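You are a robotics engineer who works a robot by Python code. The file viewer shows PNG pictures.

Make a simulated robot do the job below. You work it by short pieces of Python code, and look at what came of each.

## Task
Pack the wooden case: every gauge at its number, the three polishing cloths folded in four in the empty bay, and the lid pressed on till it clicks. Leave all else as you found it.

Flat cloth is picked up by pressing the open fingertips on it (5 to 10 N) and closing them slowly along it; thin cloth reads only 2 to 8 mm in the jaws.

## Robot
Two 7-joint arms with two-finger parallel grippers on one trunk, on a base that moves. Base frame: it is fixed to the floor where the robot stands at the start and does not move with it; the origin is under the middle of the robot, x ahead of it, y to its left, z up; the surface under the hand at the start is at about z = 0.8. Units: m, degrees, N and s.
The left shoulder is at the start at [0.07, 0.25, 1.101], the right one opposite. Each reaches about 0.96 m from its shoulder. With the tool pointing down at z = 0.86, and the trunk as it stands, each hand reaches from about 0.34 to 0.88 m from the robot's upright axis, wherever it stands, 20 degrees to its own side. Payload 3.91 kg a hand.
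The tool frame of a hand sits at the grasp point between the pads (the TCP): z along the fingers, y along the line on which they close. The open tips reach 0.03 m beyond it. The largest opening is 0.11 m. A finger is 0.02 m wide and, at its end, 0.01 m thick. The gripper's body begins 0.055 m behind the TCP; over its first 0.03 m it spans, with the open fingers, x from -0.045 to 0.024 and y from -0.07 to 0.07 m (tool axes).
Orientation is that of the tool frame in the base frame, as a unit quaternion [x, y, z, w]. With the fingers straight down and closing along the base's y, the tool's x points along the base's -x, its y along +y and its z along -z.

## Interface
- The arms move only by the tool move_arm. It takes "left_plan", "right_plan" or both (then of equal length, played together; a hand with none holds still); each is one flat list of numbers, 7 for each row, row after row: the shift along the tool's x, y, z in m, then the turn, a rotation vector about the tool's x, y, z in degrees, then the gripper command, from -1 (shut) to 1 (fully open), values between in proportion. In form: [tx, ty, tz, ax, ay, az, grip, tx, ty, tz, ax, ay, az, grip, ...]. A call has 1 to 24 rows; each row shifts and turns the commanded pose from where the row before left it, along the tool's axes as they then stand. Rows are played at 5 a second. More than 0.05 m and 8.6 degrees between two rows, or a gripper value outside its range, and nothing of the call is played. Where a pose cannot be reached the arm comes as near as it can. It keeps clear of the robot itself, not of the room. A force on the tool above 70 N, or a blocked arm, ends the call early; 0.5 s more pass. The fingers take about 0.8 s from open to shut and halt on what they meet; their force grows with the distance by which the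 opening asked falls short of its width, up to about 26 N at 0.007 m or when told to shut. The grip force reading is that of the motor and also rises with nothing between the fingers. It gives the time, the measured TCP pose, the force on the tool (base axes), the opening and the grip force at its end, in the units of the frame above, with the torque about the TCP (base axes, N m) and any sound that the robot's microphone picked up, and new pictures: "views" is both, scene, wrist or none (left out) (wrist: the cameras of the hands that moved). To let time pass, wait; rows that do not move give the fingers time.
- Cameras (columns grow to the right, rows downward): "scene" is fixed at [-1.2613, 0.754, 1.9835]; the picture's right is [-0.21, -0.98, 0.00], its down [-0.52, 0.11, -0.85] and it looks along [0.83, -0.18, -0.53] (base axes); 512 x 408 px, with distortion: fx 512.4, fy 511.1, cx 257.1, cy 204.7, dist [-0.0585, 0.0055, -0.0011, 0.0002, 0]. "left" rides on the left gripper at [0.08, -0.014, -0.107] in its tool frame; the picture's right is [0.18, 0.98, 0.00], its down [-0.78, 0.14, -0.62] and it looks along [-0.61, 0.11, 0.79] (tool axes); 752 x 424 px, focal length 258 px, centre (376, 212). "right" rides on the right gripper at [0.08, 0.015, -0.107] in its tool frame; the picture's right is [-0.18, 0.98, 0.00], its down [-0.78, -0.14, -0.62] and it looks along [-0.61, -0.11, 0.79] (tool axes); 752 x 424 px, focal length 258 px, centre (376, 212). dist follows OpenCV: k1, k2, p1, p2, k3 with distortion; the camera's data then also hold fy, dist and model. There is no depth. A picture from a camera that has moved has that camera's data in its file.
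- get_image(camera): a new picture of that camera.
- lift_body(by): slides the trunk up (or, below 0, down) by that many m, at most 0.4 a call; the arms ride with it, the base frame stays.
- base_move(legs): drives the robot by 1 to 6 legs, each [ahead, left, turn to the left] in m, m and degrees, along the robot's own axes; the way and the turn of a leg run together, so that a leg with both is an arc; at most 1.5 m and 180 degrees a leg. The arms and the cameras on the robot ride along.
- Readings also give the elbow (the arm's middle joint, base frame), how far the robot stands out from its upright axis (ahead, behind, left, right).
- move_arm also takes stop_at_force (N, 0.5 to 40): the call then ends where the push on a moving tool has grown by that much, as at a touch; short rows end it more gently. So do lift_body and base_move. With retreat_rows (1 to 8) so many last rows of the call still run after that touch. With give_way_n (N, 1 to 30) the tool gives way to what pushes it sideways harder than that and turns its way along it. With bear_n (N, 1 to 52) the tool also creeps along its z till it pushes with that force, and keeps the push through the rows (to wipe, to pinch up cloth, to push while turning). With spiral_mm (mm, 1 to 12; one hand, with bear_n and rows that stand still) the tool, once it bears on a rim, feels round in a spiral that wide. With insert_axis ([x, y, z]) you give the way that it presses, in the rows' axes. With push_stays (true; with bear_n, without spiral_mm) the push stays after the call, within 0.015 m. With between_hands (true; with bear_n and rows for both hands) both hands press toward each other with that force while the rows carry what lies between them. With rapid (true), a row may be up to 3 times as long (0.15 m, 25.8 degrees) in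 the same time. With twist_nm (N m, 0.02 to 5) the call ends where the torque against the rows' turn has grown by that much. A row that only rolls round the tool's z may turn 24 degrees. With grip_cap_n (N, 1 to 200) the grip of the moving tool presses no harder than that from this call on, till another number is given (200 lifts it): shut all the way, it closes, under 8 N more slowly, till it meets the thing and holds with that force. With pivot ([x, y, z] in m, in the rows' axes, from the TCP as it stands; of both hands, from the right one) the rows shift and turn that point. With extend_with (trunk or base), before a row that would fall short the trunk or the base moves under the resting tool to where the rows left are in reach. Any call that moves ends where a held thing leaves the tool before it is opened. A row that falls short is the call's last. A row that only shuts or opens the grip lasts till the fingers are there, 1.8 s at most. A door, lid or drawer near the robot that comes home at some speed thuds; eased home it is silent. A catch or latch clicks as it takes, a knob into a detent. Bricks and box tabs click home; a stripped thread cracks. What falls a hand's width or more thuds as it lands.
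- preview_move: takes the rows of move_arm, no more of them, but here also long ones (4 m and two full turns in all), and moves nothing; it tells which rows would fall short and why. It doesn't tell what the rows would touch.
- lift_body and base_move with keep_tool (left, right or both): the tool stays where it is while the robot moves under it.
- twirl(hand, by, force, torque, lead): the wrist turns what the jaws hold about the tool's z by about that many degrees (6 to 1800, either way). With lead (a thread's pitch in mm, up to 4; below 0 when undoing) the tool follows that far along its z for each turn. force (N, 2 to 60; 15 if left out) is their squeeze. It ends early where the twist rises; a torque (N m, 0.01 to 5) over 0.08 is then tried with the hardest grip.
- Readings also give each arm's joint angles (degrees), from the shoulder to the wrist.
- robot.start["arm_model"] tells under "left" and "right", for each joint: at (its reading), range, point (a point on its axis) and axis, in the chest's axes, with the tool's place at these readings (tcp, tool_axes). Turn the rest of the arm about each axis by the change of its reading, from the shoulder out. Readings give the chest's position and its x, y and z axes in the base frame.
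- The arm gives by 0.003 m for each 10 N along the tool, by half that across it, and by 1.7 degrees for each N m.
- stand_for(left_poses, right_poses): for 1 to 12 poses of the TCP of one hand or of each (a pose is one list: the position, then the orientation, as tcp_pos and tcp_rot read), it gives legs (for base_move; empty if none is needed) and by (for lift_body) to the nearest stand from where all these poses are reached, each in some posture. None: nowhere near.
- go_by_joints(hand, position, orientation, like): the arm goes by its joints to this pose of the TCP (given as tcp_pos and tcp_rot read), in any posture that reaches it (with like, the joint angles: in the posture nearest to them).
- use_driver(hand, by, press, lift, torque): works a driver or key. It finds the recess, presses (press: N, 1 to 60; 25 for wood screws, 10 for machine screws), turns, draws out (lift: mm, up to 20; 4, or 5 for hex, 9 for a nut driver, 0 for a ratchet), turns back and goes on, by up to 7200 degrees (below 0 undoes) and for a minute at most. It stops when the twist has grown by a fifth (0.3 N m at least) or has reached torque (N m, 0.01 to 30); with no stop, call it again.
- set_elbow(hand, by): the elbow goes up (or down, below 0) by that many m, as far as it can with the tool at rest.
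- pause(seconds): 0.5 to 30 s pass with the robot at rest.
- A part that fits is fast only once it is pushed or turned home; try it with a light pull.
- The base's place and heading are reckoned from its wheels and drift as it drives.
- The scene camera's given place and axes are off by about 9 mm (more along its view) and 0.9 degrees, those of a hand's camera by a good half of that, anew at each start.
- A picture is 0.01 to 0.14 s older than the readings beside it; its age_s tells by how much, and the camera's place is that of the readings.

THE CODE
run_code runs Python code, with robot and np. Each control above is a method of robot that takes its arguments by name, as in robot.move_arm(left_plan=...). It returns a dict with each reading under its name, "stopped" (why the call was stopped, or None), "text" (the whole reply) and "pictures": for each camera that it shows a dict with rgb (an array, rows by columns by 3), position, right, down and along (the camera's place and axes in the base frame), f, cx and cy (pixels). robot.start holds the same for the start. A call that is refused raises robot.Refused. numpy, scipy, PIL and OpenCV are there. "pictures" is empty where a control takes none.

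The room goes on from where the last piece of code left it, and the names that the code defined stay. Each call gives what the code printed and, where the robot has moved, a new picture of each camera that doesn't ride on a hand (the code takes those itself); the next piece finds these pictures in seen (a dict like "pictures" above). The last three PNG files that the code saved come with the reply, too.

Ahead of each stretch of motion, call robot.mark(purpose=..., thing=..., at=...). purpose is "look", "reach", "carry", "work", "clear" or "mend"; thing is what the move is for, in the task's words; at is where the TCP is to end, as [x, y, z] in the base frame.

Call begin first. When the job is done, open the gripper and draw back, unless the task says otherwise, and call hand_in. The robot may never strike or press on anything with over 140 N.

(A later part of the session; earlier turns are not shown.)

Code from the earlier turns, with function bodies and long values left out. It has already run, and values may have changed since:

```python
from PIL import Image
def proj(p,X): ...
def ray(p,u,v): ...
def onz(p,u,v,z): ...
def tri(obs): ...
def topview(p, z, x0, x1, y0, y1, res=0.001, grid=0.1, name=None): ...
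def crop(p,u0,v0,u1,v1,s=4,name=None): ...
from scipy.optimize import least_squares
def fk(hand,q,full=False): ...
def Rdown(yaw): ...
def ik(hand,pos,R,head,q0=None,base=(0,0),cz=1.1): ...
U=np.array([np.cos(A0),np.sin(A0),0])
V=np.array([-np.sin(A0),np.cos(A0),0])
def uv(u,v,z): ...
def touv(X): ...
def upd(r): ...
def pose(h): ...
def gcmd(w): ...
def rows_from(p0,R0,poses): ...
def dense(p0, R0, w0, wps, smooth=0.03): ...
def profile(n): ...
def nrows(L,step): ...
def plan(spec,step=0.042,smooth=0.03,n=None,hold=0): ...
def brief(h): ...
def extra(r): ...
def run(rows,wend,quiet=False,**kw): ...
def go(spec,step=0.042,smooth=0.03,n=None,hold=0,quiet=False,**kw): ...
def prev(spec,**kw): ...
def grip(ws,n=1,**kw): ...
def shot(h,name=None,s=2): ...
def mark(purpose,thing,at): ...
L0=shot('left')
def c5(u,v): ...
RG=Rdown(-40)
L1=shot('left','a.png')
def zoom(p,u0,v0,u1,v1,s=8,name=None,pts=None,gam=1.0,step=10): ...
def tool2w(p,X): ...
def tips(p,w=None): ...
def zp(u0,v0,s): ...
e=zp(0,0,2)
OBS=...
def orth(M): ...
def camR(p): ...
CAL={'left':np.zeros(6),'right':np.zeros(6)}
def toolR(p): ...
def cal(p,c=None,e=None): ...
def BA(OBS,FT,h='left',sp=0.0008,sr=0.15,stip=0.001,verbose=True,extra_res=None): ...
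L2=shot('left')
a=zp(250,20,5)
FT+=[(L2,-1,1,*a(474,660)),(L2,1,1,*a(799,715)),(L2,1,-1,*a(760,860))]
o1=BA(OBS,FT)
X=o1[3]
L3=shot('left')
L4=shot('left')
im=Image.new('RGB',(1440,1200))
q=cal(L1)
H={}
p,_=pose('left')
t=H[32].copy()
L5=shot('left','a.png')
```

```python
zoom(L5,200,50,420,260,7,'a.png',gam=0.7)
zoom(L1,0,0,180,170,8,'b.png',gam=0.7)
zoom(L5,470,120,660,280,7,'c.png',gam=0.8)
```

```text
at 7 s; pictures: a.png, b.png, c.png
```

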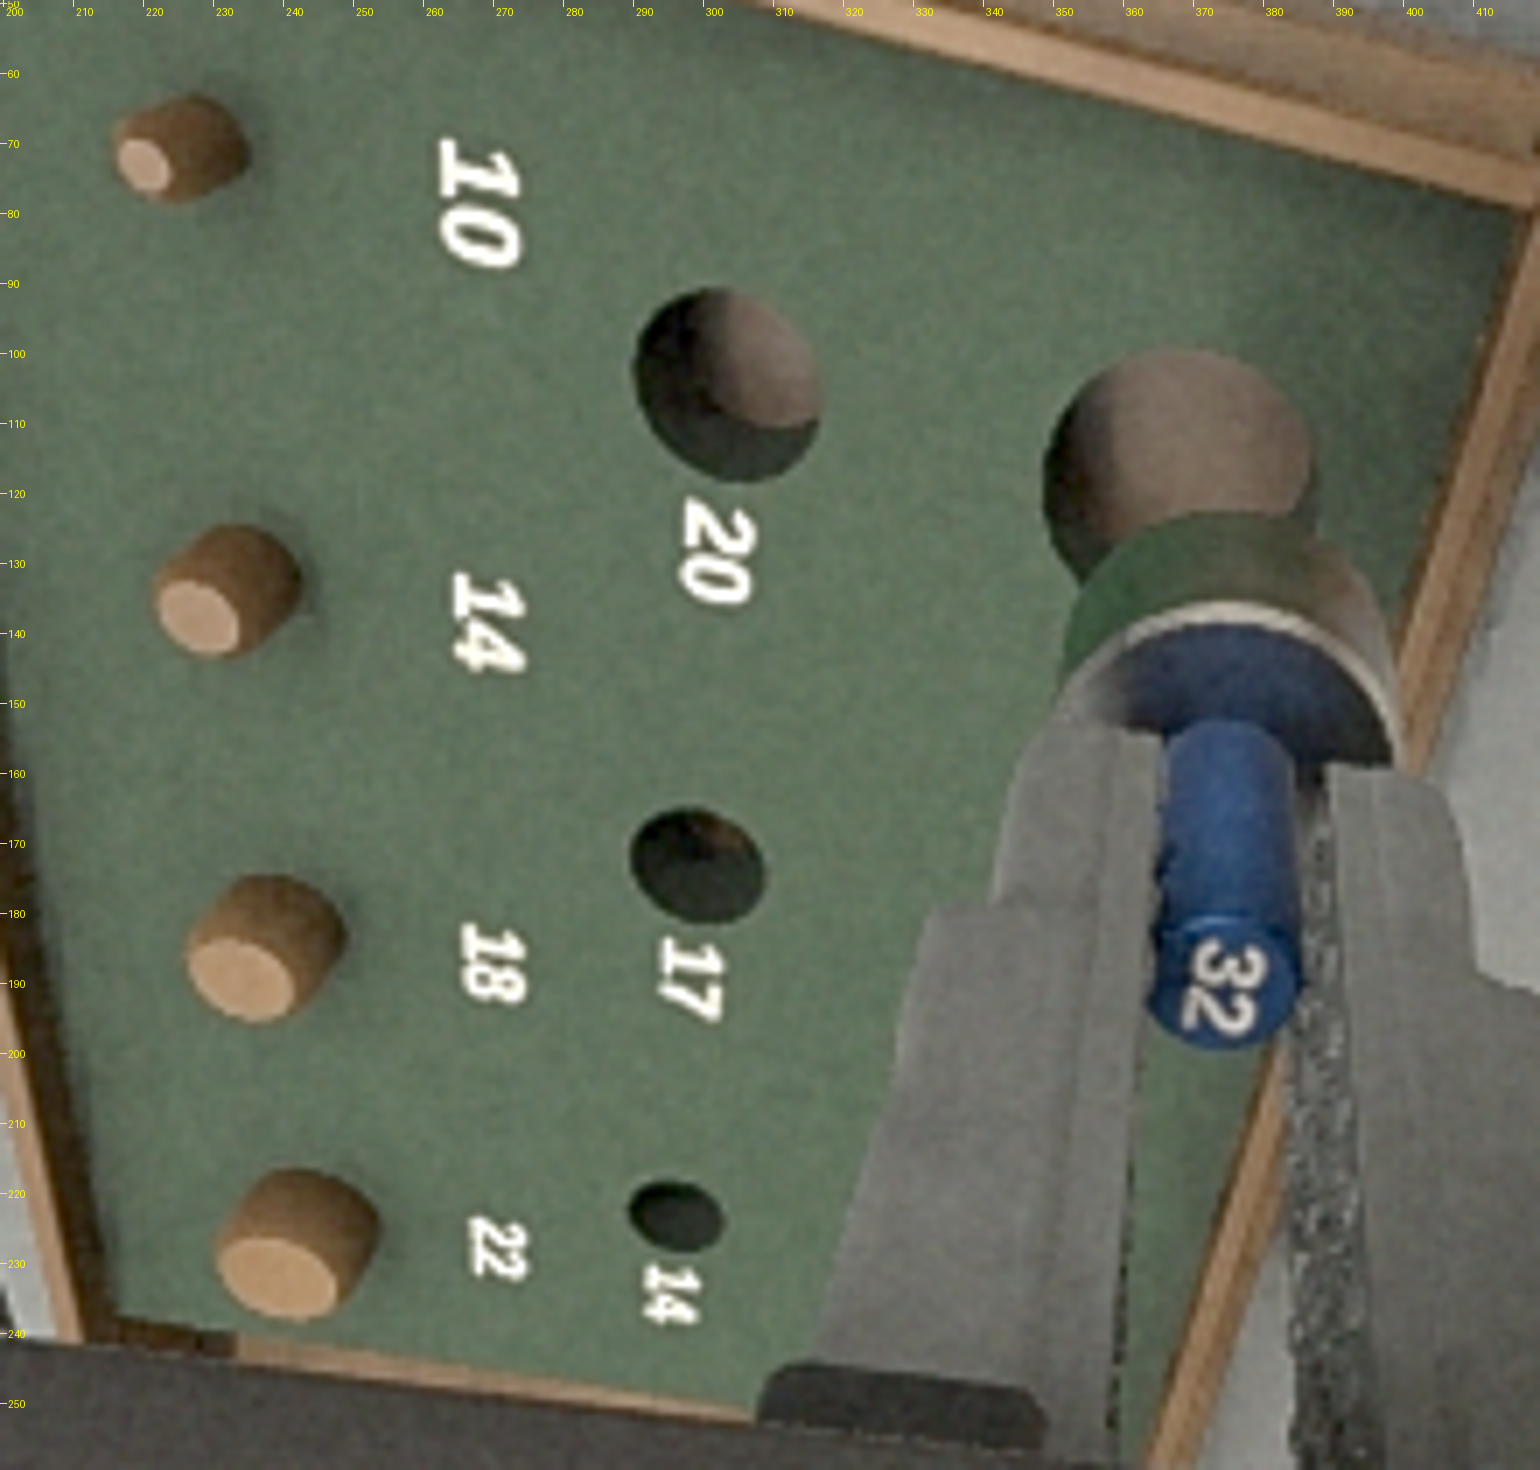

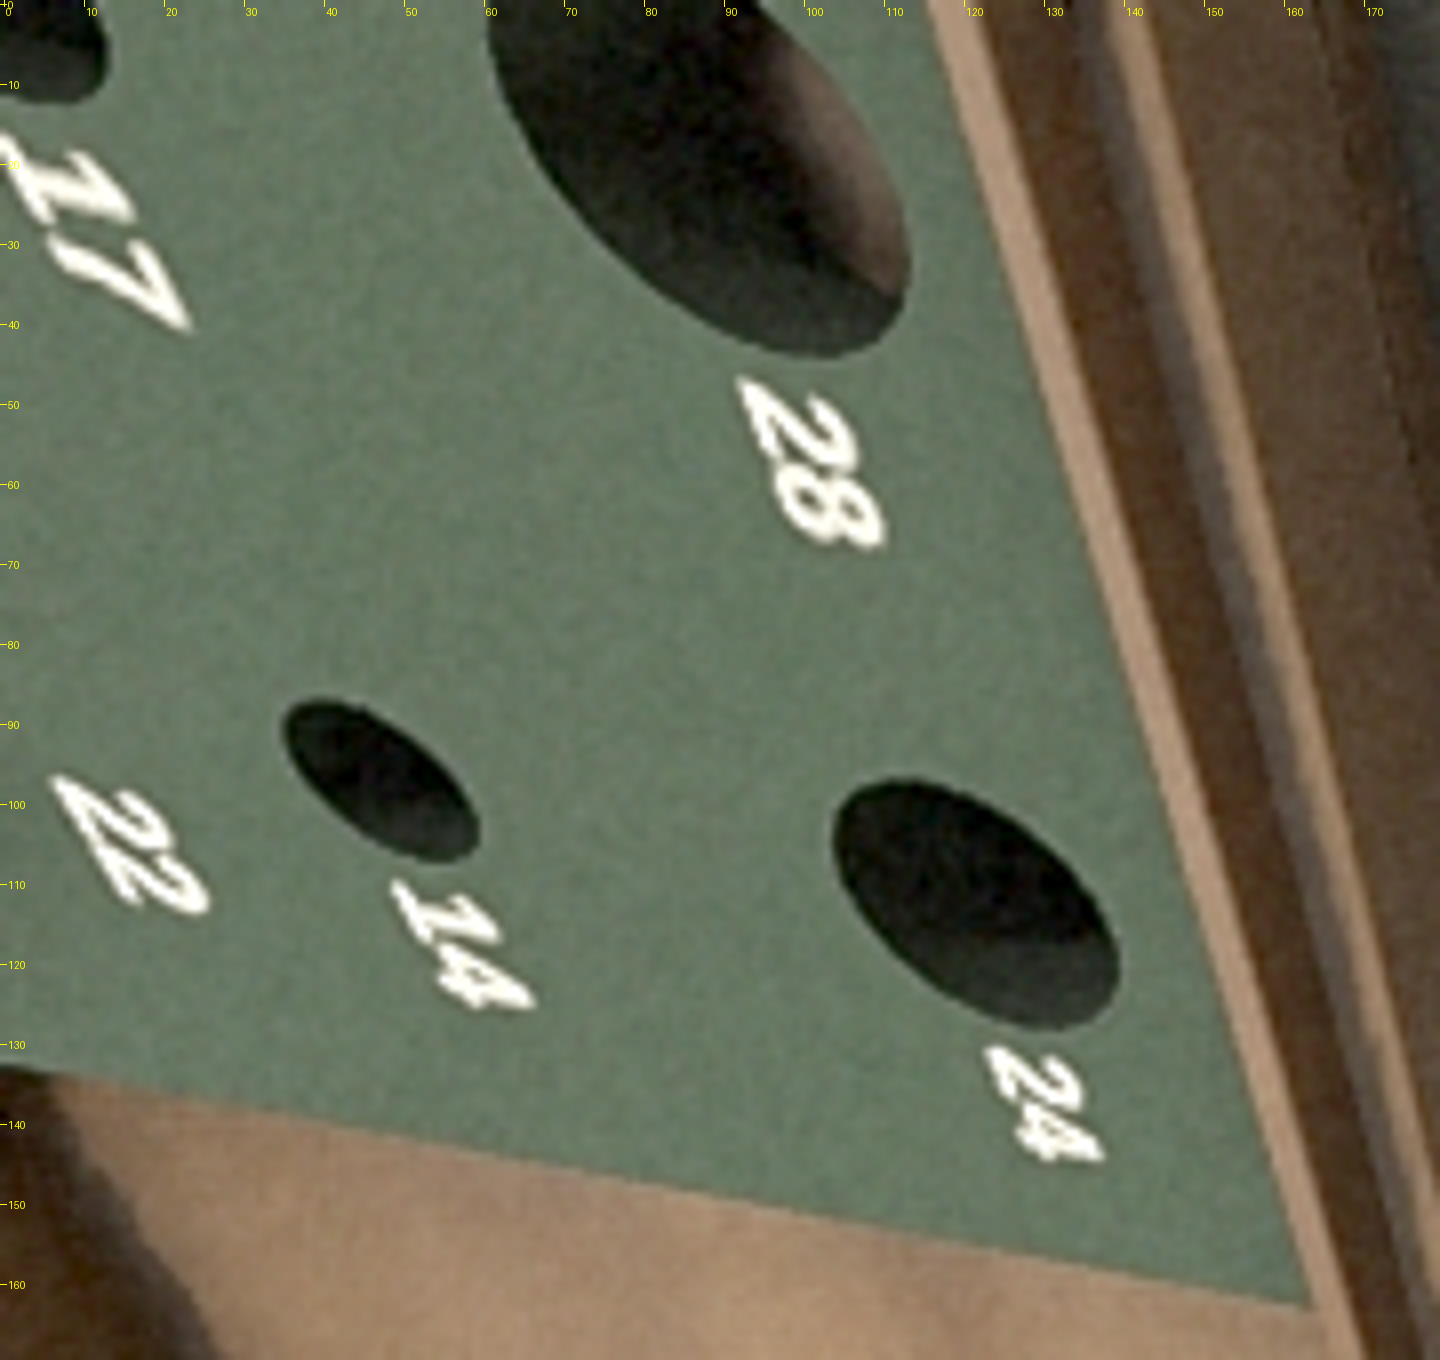

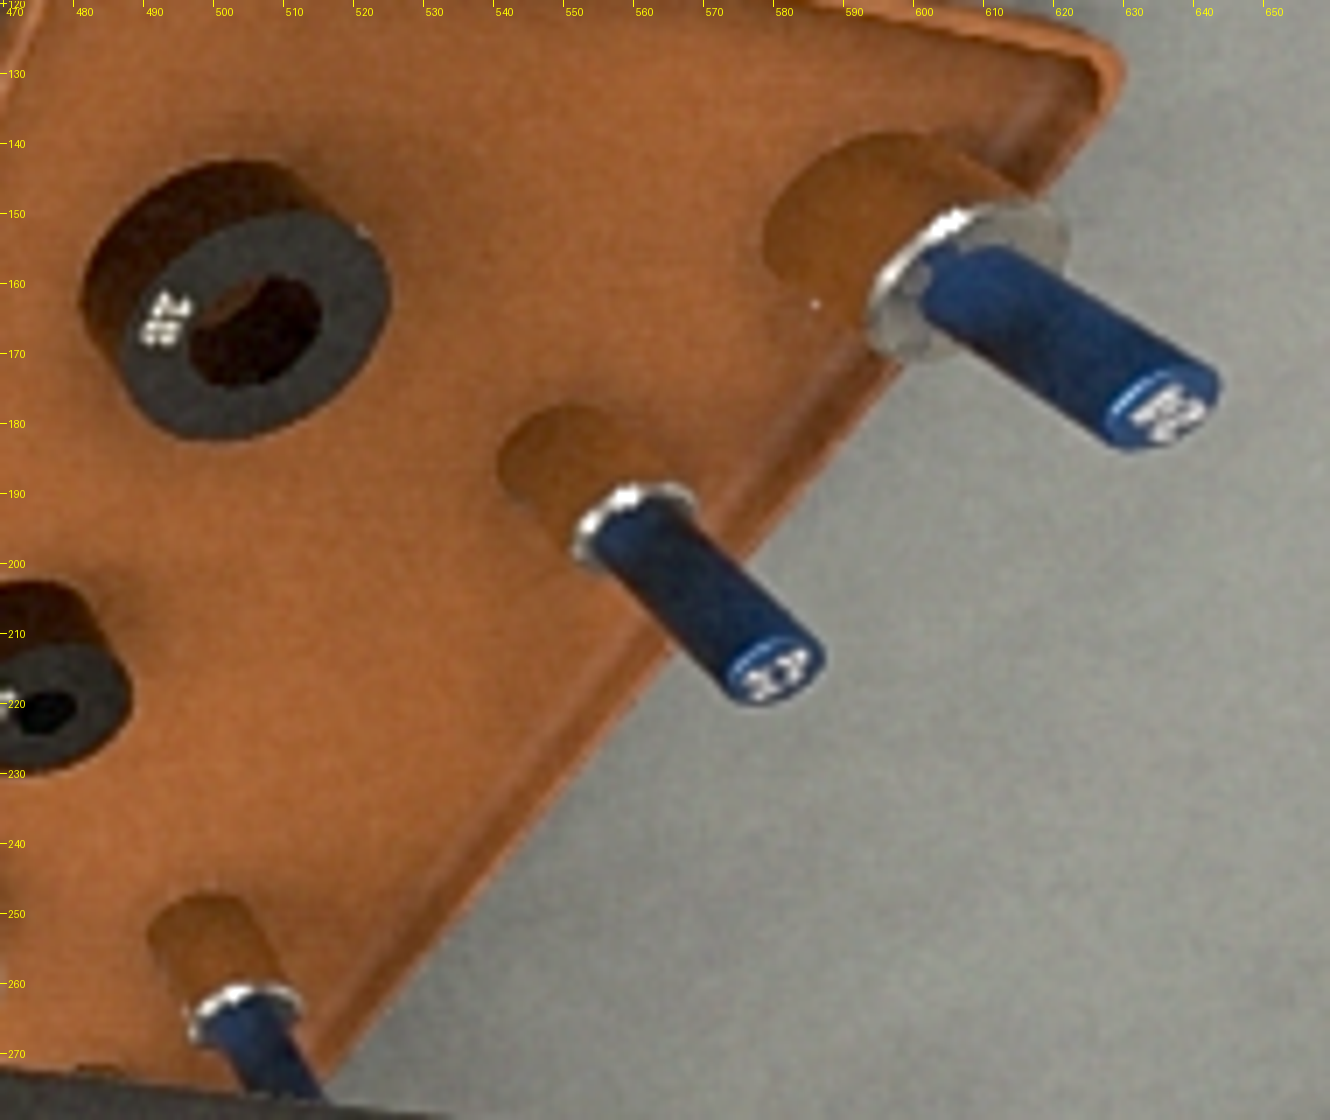

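```python
from scipy.ndimage import map_coordinates, gaussian_filter1d
a=zp(200,50,7);b=zp(0,0,8);c=zp(470,120,7);b0=zp(430,10,9)
OBS['h14']=[(L5,*a(676,1216)),(L1,*b(381,780))]
OBS['lh14']=[(L5,*a(672,1294)),(L1,*b(462,945))]
OBS['lp22']=[(L5,*a(498,1249)),(L1,*b(131,846))]
OBS['lh17']=[(L5,*a(692,979)),(L1,*b(84,232))]
OBS['p17'].append((L5,*c(777,674)));OBS['r10'].append((L5,*c(46,712)))
OBS['p28']=[(L0,*b0(1339,839)),(L5,*c(1167,413))]
OBS['r18']=[(L0,*b0(709,310)),(L5,*c(255,331))]
o1=BA(OBS,FT);CAL['left']=o1[0];X=o1[3]
def circfit(q,c0,r0,z=None,win=0.002,angs=None,n=72,iters=3,show=None):
    c=np.array(c0,float);r=r0
    if z is not None:c[2]=z
    img=q['rgb'].astype(float)**0.7
    th=np.radians(np.arange(n)*360/n if angs is None else angs)
    for it in range(iters):
        pts=[];ws=[]
        w=win if it==0 else min(win,0.0013)
        for t in th:
            dv=np.cos(t)*U+np.sin(t)*V;rs=r+np.linspace(-w-0.0006,w+0.0006,61)
            px=proj(q,c+rs[:,None]*dv)
            if px.min()<1 or px[:,0].max()>750 or px[:,1].max()>422: continue
            pr=np.array([map_coordinates(img[:,:,k],[px[:,1],px[:,0]],order=1) for k in range(3)])
            g=np.linalg.norm(gaussian_filter1d(pr,3,axis=1,order=1),axis=0)
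            i=np.argmax(g[6:-6])+6;pts.append(c+rs[i]*dv);ws.append(g[i])
        pts=np.array(pts);ws=np.sqrt(np.minimum(np.array(ws)/np.median(ws),1))
        s=least_squares(lambda x:ws*(np.linalg.norm(pts[:,:2]-x[:2],axis=1)-x[2])*1000,[c[0],c[1],r],loss='cauchy',f_scale=0.2,x_scale=0.001)
        c[:2]=s.x[:2];r=s.x[2]
    if show is not None: show+=list(proj(q,pts))
    return c,r,np.median(np.abs(s.fun))
ZI=np.mean([X[k][2] for k in('h14','lh14','lp22','lh17')]);print('ZI',ZI)
q=cal(L5);sh=[]
for k,xy,an in[(32,(1178,478),np.arange(85,285,5)),(20,(727,385),None),(17,(698,866),None),(14,(676,1216),None)]:
    cc,r,er=circfit(q,onz(q,*a(*xy),ZI),k/2000+0.0005,angs=an,show=sh);print(k,touv(cc),2*r,er);H[k]=cc
q1=cal(L1)
for k,xy in[(28,(700,140)),(24,(976,903)),(14,(381,780))]:
    cc,r,er=circfit(q1,onz(q1,*b(*xy),ZI),k/2000+0.0005);print('L1',k,touv(cc),2*r,er)
    if k!=14:H[k]=cc
zoom(L5,270,70,420,240,7,'a.png',sh,gam=0.7)
```

```text
cal [ 0.4372  1.2522 12.0634] [-0.2887 -0.2732  0.3151] tool shift [-8.1933  1.9386  8.7405] finger [-0.438   1.0266 -0.1133] cost 28.987195654234363 rms 0.6542165325081695
 shot 0 [-0.417   0.3633  0.3592] [ 0.0633 -0.0323 -0.2917]
 shot 3 [ 0.4849  0.049  -0.6884] [0.0134 0.0135 0.1864]
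 shot 4 [-0.1156 -0.146   0.0132] [-0.0089 -0.0229  0.065 ]
 shot 7 [ 0.0476 -0.2663  0.316 ] [0.0051 0.0209 0.0453]
  p32 [-0.4336  0.6926  0.8589]
  p20 [-0.3853  0.6925  0.8584]
  p14 [-0.3375  0.6924  0.8585]
  p17 [-0.4964  0.6967  0.8603]
  r10 [-0.4449  0.6299  0.8211]
  l10 [-0.4451  0.6208  0.8215]
  l22 [-0.3753  0.6141  0.8211]
  s32 [-0.4341  0.6925  0.8254]
  s24 [-0.2897  0.6917  0.8249]
  gc [-0.3724  0.5094  0.8359]
  S [-0.2595  0.4179  0.8057]
  h14 [-0.4141  0.4311  0.8283]
  lh14 [-0.3979  0.4304  0.829 ]
  lp22 [-0.403   0.4034  0.8289]
  lh17 [-0.4597  0.4341  0.8293]
  p28 [-0.5401  0.716   0.8605]
  r18 [-0.5149  0.6303  0.8213]
ZI 0.8288535220218551
32 [-0.5394  0.4921  0.8289] 0.032629691197490256 0.11143411123206083
20 [-0.5423  0.4395  0.8289] 0.02105205902288374 0.0719908327569573
17 [-0.4786  0.4355  0.8289] 0.017868444963433795 0.12071513944731874
14 [-0.4148  0.4316  0.8289] 0.014722470934034905 0.12335375752980676
L1 28 [-0.4755  0.4874  0.8289] 0.029063071940991492 0.07237146669414676
L1 24 [-0.4117  0.4833  0.8289] 0.024896743852215394 0.12883344276117414
L1 14 [-0.4148  0.4305  0.8289] 0.01499329248581236 0.12820324625787166
at 7 s; pictures: a.png
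```

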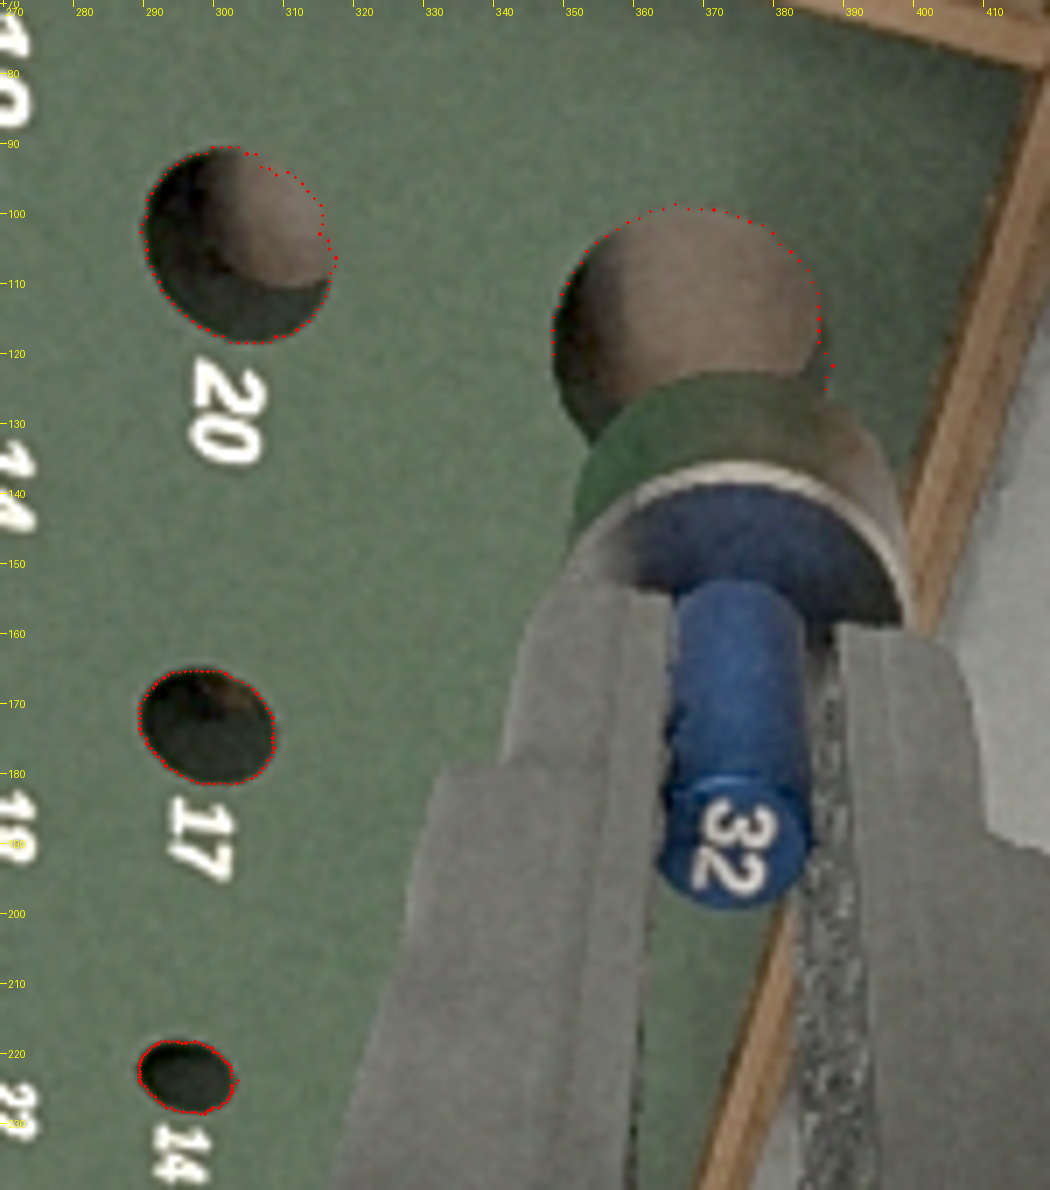

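```python
sh=[]
for p in (L2,L3,L4):
    q=cal(p)
    for z,an in((0.825,np.r_[40:150:5,210:320:5] if p is not L4 else np.r_[130:160:3,200:230:3]),(0.803,np.arange(115,245,5))):
        s_=[];cc,r,er=circfit(q,X['s32'],0.016,z=z,win=0.0012,angs=an,show=s_);print(p['id'],z,touv(cc),2*r,er,q['tR'].T@(cc-q['tp']))
        if p is L3: sh+=s_
q=cal(L4);a=zp(320,100,6)
tp=onz(q,*a(1049-720,543),0.859);print(q['tR'].T@(tp-q['tp']))
q=cal(L5);a=zp(200,50,7);print(a(1225,984),zp(320,100,6)(1049-720,543))
zoom(L3,330,105,420,215,10,'a.png',sh)
```

```text
4 0.825 [-0.433   0.6927  0.825 ] 0.031921698479204764 0.15706442116018138 [-0.001   0.0008  0.0725]
4 0.803 [-0.4328  0.6928  0.803 ] 0.03224915170424668 0.08269616774323144 [-0.0012  0.0009  0.0945]
5 0.825 [-0.433  0.693  0.825] 0.03175661964957233 0.15811908643989075 [-0.0012  0.0003  0.0449]
5 0.803 [-0.4342  0.6926  0.803 ] 0.03030441451769606 0.14246984814013988 [-0.0001 -0.      0.0669]
6 0.825 [-0.4326  0.6927  0.825 ] 0.029406482603965167 0.033961788830711576 [-0.0012  0.      0.0457]
6 0.803 [-0.433   0.6927  0.803 ] 0.03186456101404168 0.0873525177505731 [-0.0008  0.      0.0677]
[-0.0002 -0.0001  0.0117]
(374.5, 190.07142857142858) (374.3333333333333, 190.0)
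at 7 s; pictures: a.png
```

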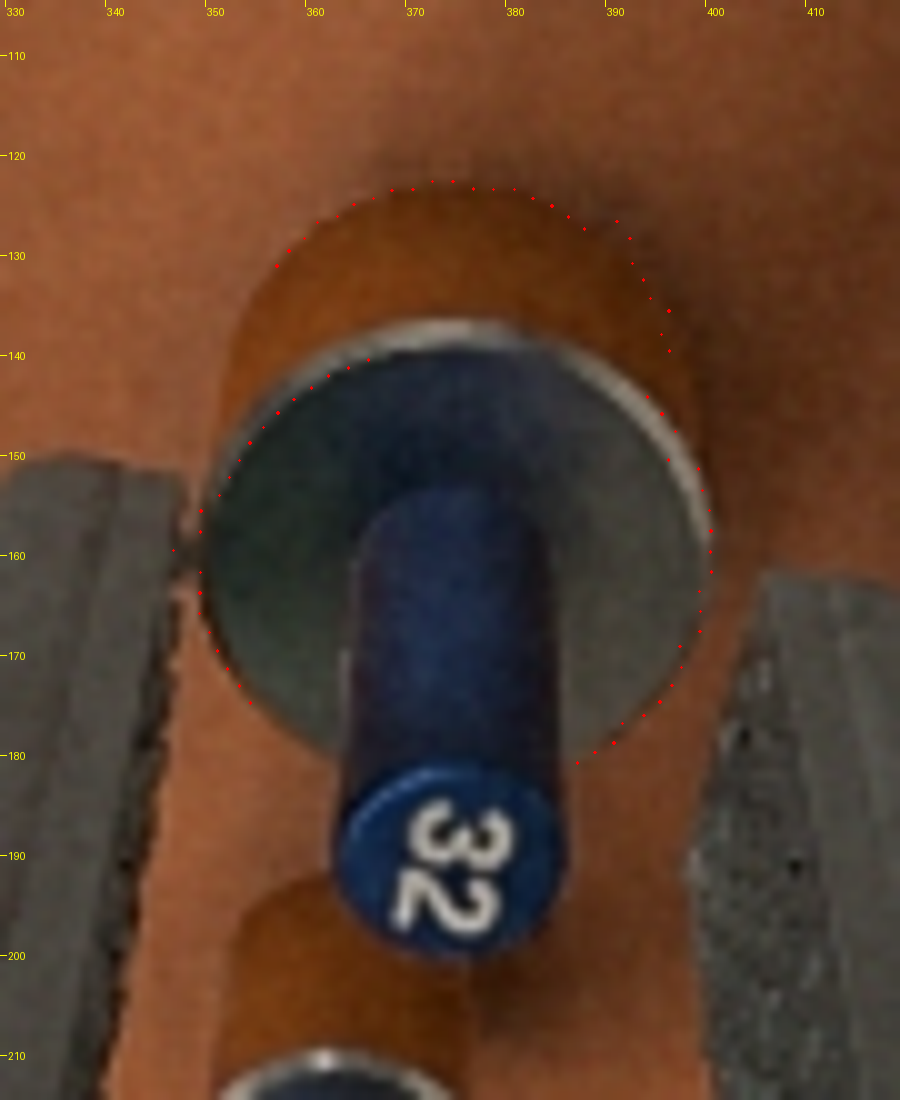

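```python
FOOT=np.array([-0.0008,0,0.0677])
def aim(pt,tgt,R=RG): return np.array(tgt)-R@pt
def where(pt,h='left'):
    p,R=pose(h);return p+R@pt
go({'left':[(aim(FOOT,H[32]+[0,0,0.008]),RG)]},step=0.025,hold=1)
L6=shot('left');q=cal(L6)
print(touv(where(FOOT)),touv(q['tp']+q['tR']@FOOT))
def circ(c,r,n=48): return np.array([np.array(c)+r*(np.cos(t)*U+np.sin(t)*V) for t in np.arange(n)*2*np.pi/n])
sh=[]
print(circfit(q,H[32],0.0165,win=0.001,angs=np.arange(130,230,5),show=sh))
for k in(20,17,14):
    cc,r,er=circfit(q,H[k],k/2000+0.0005);print(k,touv(cc),touv(cc-H[k])*1000,2*r,er)
zoom(L6,320,90,430,200,10,'a.png',np.r_[proj(q,circ(H[32],0.0165)),proj(q,circ(q['tp']+q['tR']@FOOT,0.016))],gam=0.7)
```

```text
> left joints allow a turn about the tool's z of: [150.0, -190.0]
left t=8.2 xyz [-0.0968  0.724   0.9045] uv [-0.5395  0.4924  0.9045] yaw -40.0 zax [ 0.003  0.001 -1.   ] open 0.0116 gf 25.9 F [0.3, 0.2, -1.4] T [-0.04, 0.04, 0.0] q [121.1, 58.4, 77.4, 104.9, 78.2, 72.6, -23.3] stopped: None
[-0.5387  0.4926  0.8368] [-0.5387  0.4926  0.8368]
(array([-0.097 ,  0.7232,  0.8289]), np.float64(0.01653278001230343), np.float64(0.04985026618855021))
20 [-0.5423  0.4391  0.8289] [-0.0024 -0.4095  0.    ] 0.021147230897871083 0.07033622339774372
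17 [-0.4784  0.435   0.8289] [ 0.2056 -0.4251  0.    ] 0.017968723513006036 0.06514687469441442
14 [-0.4139  0.4311  0.8289] [ 0.8721 -0.4884  0.    ] 0.015508267043819348 0.19248167966959187
at 8 s; pictures: scene, a.png
```

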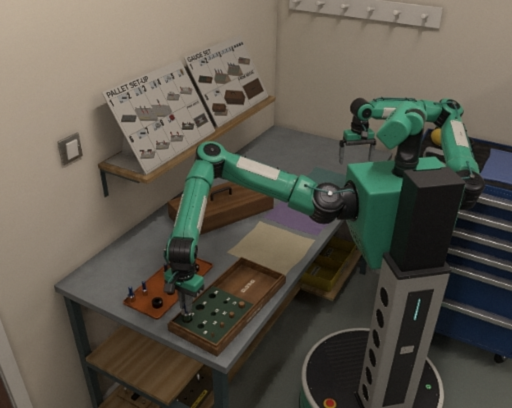

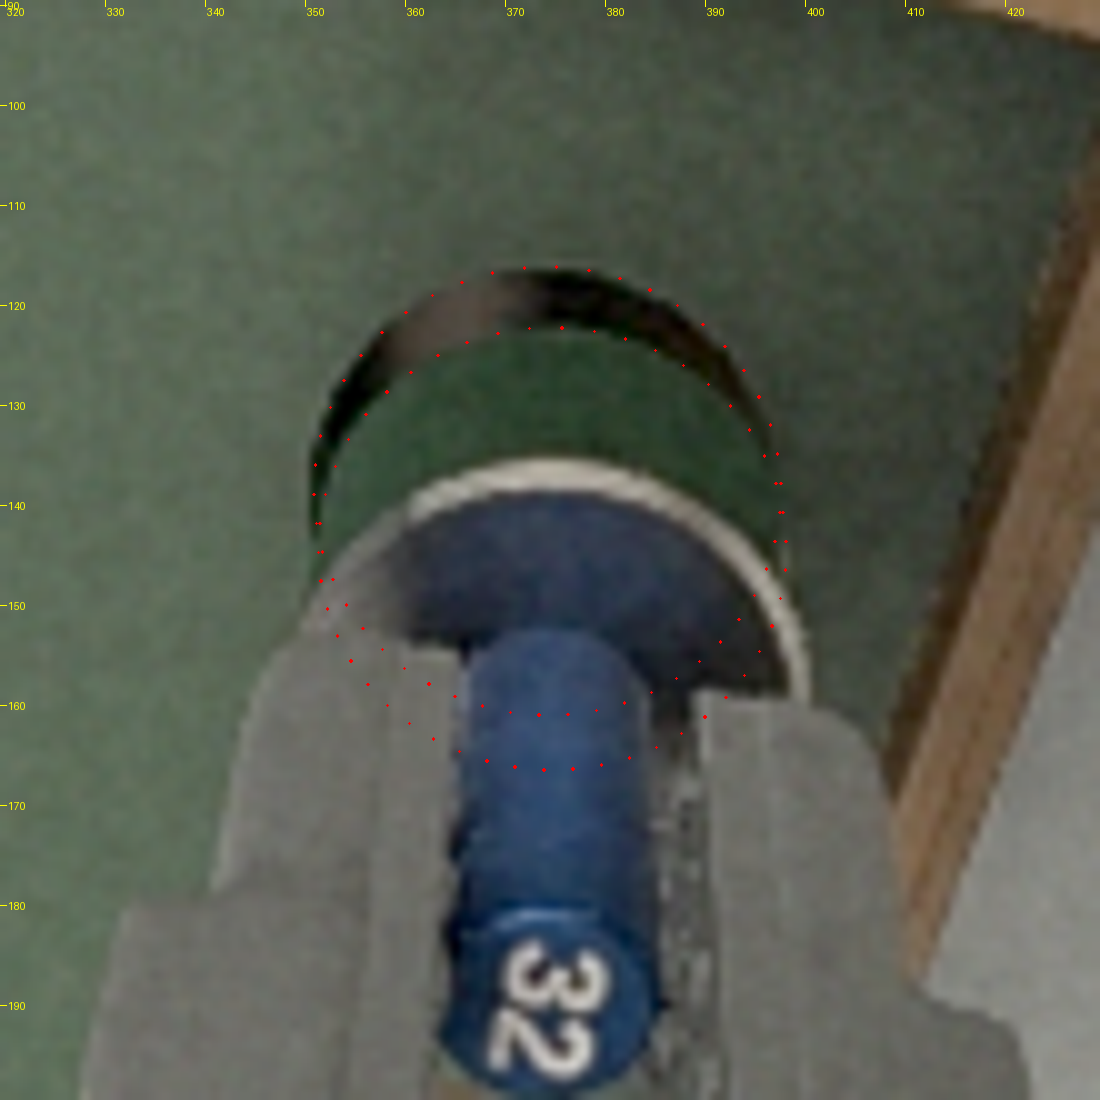

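```python
H[32]=np.array([-0.097,0.7232,ZI])
go({'left':[(aim(FOOT,H[32]+[0,0,0.004]),RG),(aim(FOOT,H[32]+[0,0,-0.027]),RG)]},step=0.005,smooth=0.002,stop_at_force=5)
print(touv(where(FOOT)))
L7=shot('left');zoom(L7,300,90,450,220,7,'a.png',gam=0.7)
```

```text
> left joints allow a turn about the tool's z of: [150.0, -190.0]
   > stopped in row 9 (left hand): the force on the tool changed by as much as was asked; the commanded pose now lies on the row's line, as far along as the tool got
left t=10.5 xyz [-0.0987  0.724   0.8747] uv [-0.541   0.4912  0.8747] yaw -40.0 zax [ 0.004 -0.001 -1.   ] open 0.0116 gf 25.9 F [1.3, 0.1, 0.8] T [-0.05, -0.01, 0.01] q [121.3, 60.0, 81.0, 104.5, 79.5, 68.8, -23.9] stopped: stopped in row 9 (left hand): the force on the tool changed by as much as was asked; the commanded pose now lies on the row's line, as far along as the tool got
[-0.5399  0.4913  0.807 ]
at 11 s; pictures: scene, a.png
```

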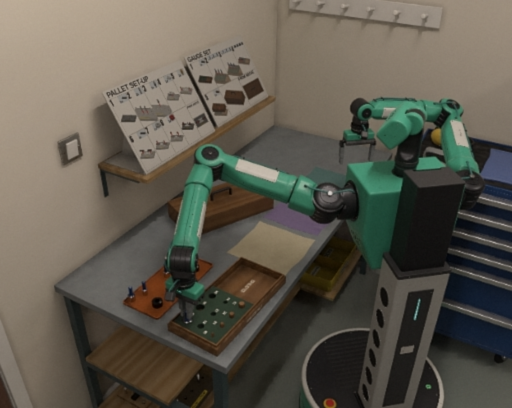

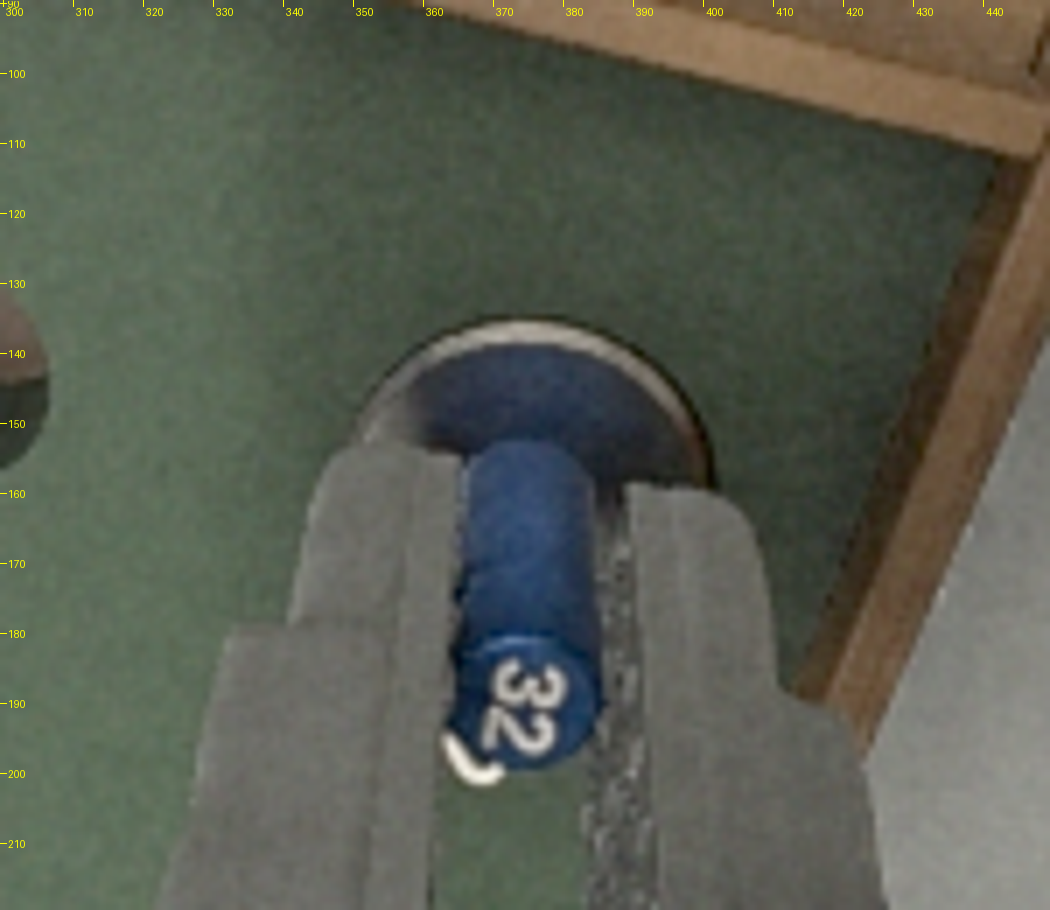

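```python
def circfix(q,c0,r,z,angs,win=0.0012,show=None,iters=3):
    c=np.array(c0,float);c[2]=z;img=q['rgb'].astype(float)**0.7
    for it in range(iters):
        pts=[];ws=[];w=win if it==0 else min(win,0.0008)
        for t in np.radians(angs):
            dv=np.cos(t)*U+np.sin(t)*V;rs=r+np.linspace(-w-0.0005,w+0.0005,61)
            px=proj(q,c+rs[:,None]*dv)
            pr=np.array([map_coordinates(img[:,:,k],[px[:,1],px[:,0]],order=1) for k in range(3)])
            g=np.linalg.norm(gaussian_filter1d(pr,4,axis=1,order=1),axis=0)
            i=np.argmax(g[6:-6])+6;pts.append(c+rs[i]*dv);ws.append(g[i])
        pts=np.array(pts);ws=np.sqrt(np.minimum(np.array(ws)/np.median(ws),1))
        s=least_squares(lambda x:ws*(np.linalg.norm(pts[:,:2]-x[:2],axis=1)-r)*1000,c[:2],loss='cauchy',f_scale=0.2,x_scale=0.001)
        c[:2]=s.x
    if show is not None: show+=list(proj(q,pts))
    return c,np.median(np.abs(s.fun))
PL={k:X['p%d'%k].copy() for k in(28,20,17,14)};PL[24]=X['s24'].copy()
def release(thing,w=0.03,h='left'):
    p,_=pose(h);mark('clear',thing,p+[0,0,0.04]);grip({h:w},quiet=True)
def to_plug(k):
    p,_=pose('left');t=PL[k].copy();t[2]=0.902
    mark('reach','plug gauge %d'%k,[t[0],t[1],0.870])
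    d=t-p;d[2]=0;d/=np.linalg.norm(d)
    go({'left':[(np.r_[p[:2],0.918],RG),(np.r_[(t-0.03*d)[:2],0.918],RG),(t,RG)]},smooth=0.02,hold=1)
def see_plug(k,name='a.png'):
    p=shot('left');q=cal(p);sh=[]
    c1,e1=circfix(q,PL[k],0.006,0.8595,np.arange(-100,100,5),win=0.0015,show=sh)
    c2,e2=circfix(q,c1,k/2000,0.803,np.arange(115,245,5),win=0.001,show=sh)
    print('top',touv(c1),e1,'foot',touv(c2),e2,'before',touv(PL[k]))
    PL[k]=(c1+c2)/2
    zoom(p,320,90,430,200,8,name,sh,gam=0.8)
release('plug gauge 32');to_plug(28);see_plug(28)
```

```text
> left joints allow a turn about the tool's z of: [210.0, -160.0]
left t=13.4 xyz [0.0479 0.8958 0.9012] uv [-0.5391  0.717   0.9012] yaw -40.0 zax [-0.009 -0.001 -1.   ] open 0.0304 gf 0.0 F [0.1, -0.1, 0.1] T [0.01, 0.01, 0.0] q [114.5, 57.4, 89.5, 72.7, 70.7, 74.7, 12.5] stopped: None
top [-0.5407  0.7169  0.8595] 0.11471715224146718 foot [-0.5408  0.7172  0.803 ] 0.2663742719106543 before [-0.5401  0.716   0.8605]
at 13 s; pictures: scene, a.png
```

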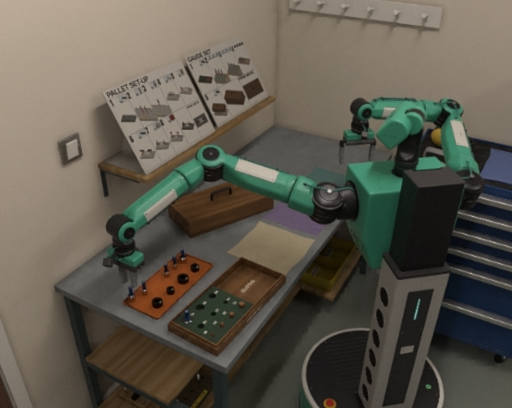

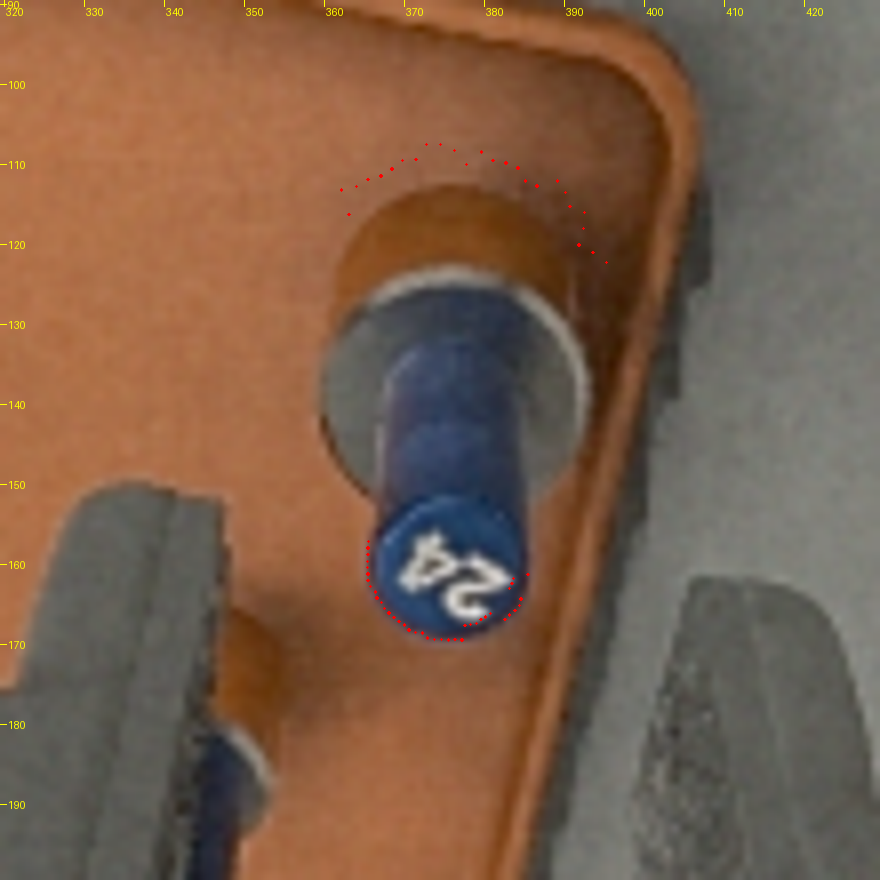

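```python
PL[24],PL[28]=PL[28],PL[24]
see_plug(24,'b.png')
def take_plug(k):
    global FOOT,TOPT
    t=PL[k].copy();t[2]=0.870
    mark('reach','plug gauge %d'%k,t)
    go({'left':[(t,RG,0.03)]},step=0.02,hold=1,quiet=True)
    grip({'left':0.0})
    p=shot('left');q=cal(p);sh=[]
    c2,e2=circfix(q,np.r_[q['tp'][:2],0.803]+0.0005*U,k/2000,0.803,np.arange(120,240,4),win=0.0014,show=sh)
    c1,e1=circfix(q,q['tp'],0.006,0.8595,np.arange(-50,50,4),win=0.0014,show=sh)
    FOOT=q['tR'].T@(c2-q['tp']);TOPT=q['tR'].T@(c1-q['tp'])
    print('foot',FOOT,e2,'top',TOPT,e1,'from hover',q['tR'].T@(np.r_[PL[k][:2],0.803]-q['tp']))
    zoom(p,330,105,420,215,8,'a.png',sh,gam=0.8)
take_plug(24)
```

```text
top [-0.5407  0.7169  0.8595] 0.12333907895617369 foot [-0.5398  0.7172  0.803 ] 0.11711577999306982 before [-0.5407  0.7171  0.8313]
   > left_mean force: [0.15, 0.1, 0.18]
   > right_mean force: [0.06, -0.01, -0.07]
   > left joints allow a turn about the tool's z of: [210.0, -160.0]
left t=14.7 xyz [0.0465 0.8967 0.8695] uv [-0.5408  0.7168  0.8695] yaw -40.0 zax [ 0.004 -0.001 -1.   ] open 0.0112 gf 26.1 F [-0.1, 0.2, 0.3] T [-0.02, -0.01, 0.0] q [113.3, 59.1, 93.9, 72.2, 70.9, 71.6, 12.2] stopped: None
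foot [-0.0008 -0.      0.0665] 0.1253828979134169 top [ 0.0002 -0.0004  0.01  ] 0.045185603305639546 from hover [-0.0003  0.0001  0.0665]
at 15 s; pictures: scene, b.png, a.png
```

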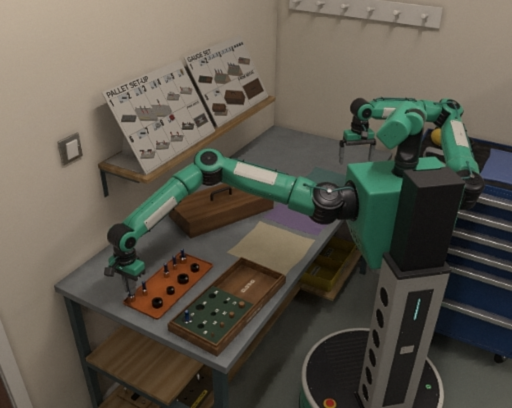

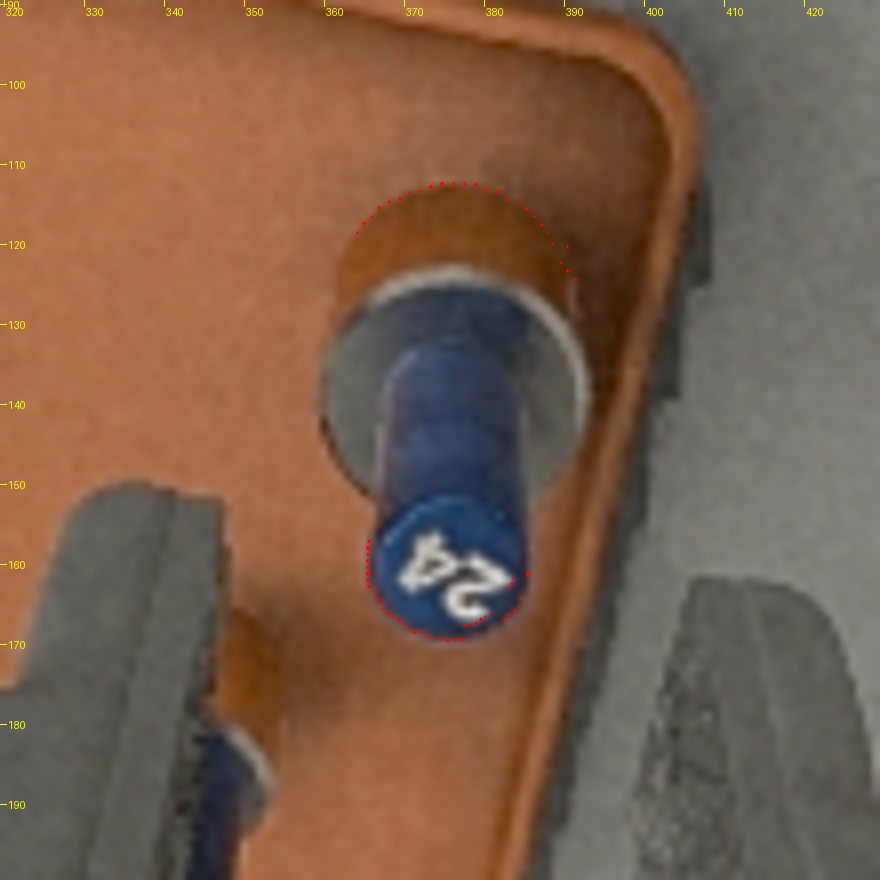

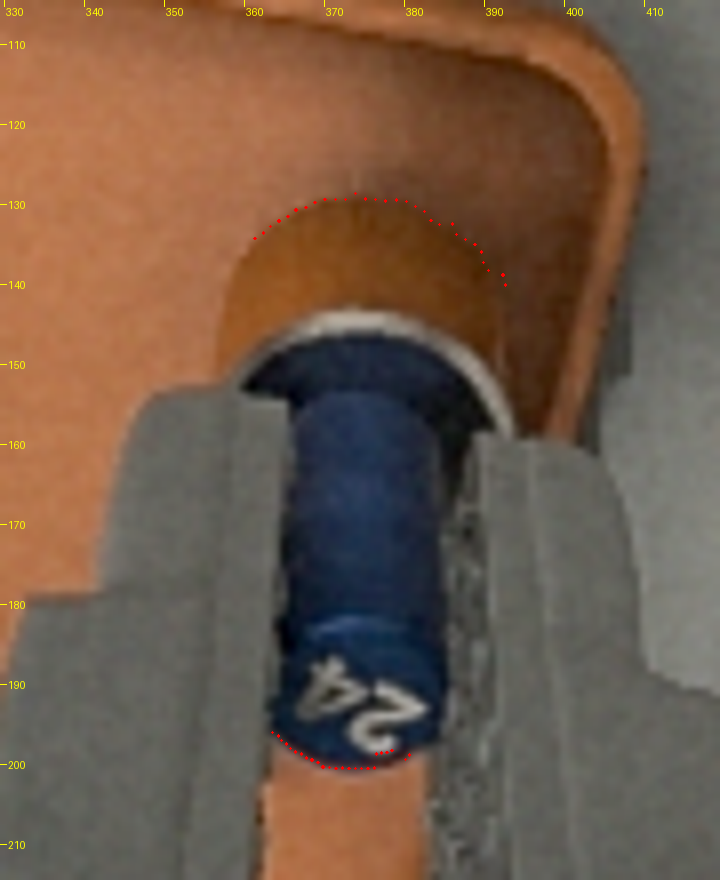

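```python
def carry_plug(k,hz=0.012):
    p,_=pose('left');t=aim(FOOT,H[k]+[0,0,hz])
    mark('carry','plug gauge %d'%k,aim(FOOT,H[k]-[0,0,0.022]))
    d=t-p;d[2]=0;d/=np.linalg.norm(d)
    go({'left':[(np.r_[p[:2],0.952],RG),(np.r_[t[:2],0.952],RG),(t,RG)]},smooth=0.022,hold=1)
def see_hole(k):
    p=shot('left');q=cal(p);sh=[]
    c,er=circfix(q,H[k],k/2000+0.0005,ZI,np.arange(110,250,4),win=0.0015,show=sh)
    print('hole',touv(c),er,'moved',touv(c-H[k])*1000,'foot',touv(where(FOOT)))
    H[k]=c
    zoom(p,325,95,425,205,8,'a.png',np.r_[sh,proj(q,circ(q['tp']+q['tR']@FOOT,k/2000))],gam=0.7)
carry_plug(24);see_hole(24)
```

```text
> left joints allow a turn about the tool's z of: [150.0, -200.0]
left t=17.6 xyz [-0.0053  0.6348  0.907 ] uv [-0.4121  0.4829  0.907 ] yaw -40.0 zax [-0.002  0.005 -1.   ] open 0.0112 gf 25.8 F [0.1, -0.1, -0.7] T [0.01, 0.01, 0.0] q [119.2, 41.7, 83.7, 125.3, 80.0, 66.6, -26.2] stopped: None
hole [-0.4115  0.4832  0.8289] 0.07658277104915243 moved [ 0.2738 -0.0971  0.    ] foot [-0.4116  0.483   0.8405]
at 18 s; pictures: scene, a.png
```

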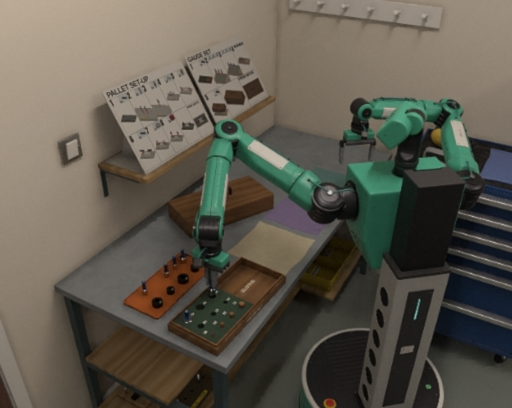

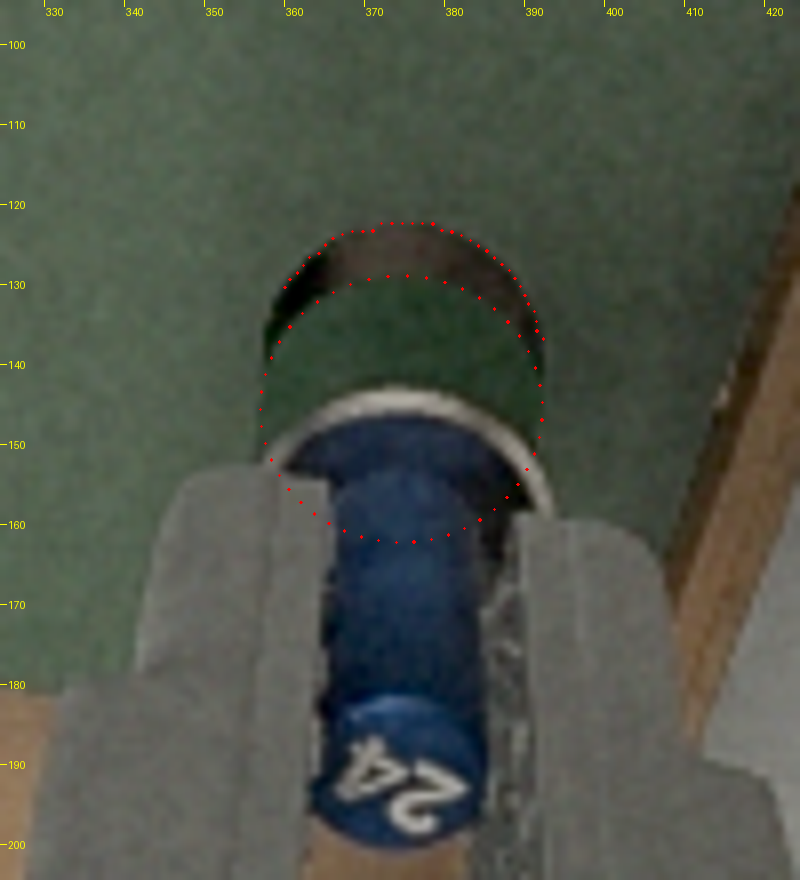

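```python
def put_plug(k):
    R=pose('left')[1]
    r=go({'left':[(aim(FOOT,H[k]+[0,0,0.005],R),R),(aim(FOOT,H[k]+[0,0,-0.026],R),R)]},step=0.005,smooth=0.002,stop_at_force=5)
    f=where(FOOT);print('foot',touv(f));return f[2]<0.8095
if put_plug(24):
    release('plug gauge 24');to_plug(28);see_plug(28)
```

```text
> left joints allow a turn about the tool's z of: [170.0, -200.0]
   > stopped in row 10 (left hand): the force on the tool changed by as much as was asked; the commanded pose now lies on the row's line, as far along as the tool got
left t=20.1 xyz [-0.0049  0.6353  0.8742] uv [-0.4121  0.4835  0.8742] yaw -40.0 zax [-0.001  0.004 -1.   ] open 0.0112 gf 25.6 F [0.3, 0.1, 0.5] T [0.01, -0.03, 0.0] q [118.9, 43.9, 88.8, 125.0, 83.7, 62.7, -27.7] stopped: stopped in row 10 (left hand): the force on the tool changed by as much as was asked; the commanded pose now lies on the row's line, as far along as the tool got
foot [-0.4115  0.4837  0.8077]
   > left joints allow a turn about the tool's z of: [240.0, -160.0]
left t=22.9 xyz [0.2228 0.7151 0.9024] uv [-0.289   0.691   0.9024] yaw -40.0 zax [ 0.001  0.002 -1.   ] open 0.0304 gf 0.0 F [0.1, 0.1, 0.2] T [-0.03, 0.02, 0.0] q [109.8, 22.7, 98.5, 107.8, 77.0, 69.4, 13.2] stopped: None
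top [-0.2904  0.6906  0.8595] 0.15465129034112113 foot [-0.2893  0.6907  0.803 ] 0.08578438514022721 before [-0.2897  0.6917  0.8249]
at 23 s; pictures: scene, a.png
```

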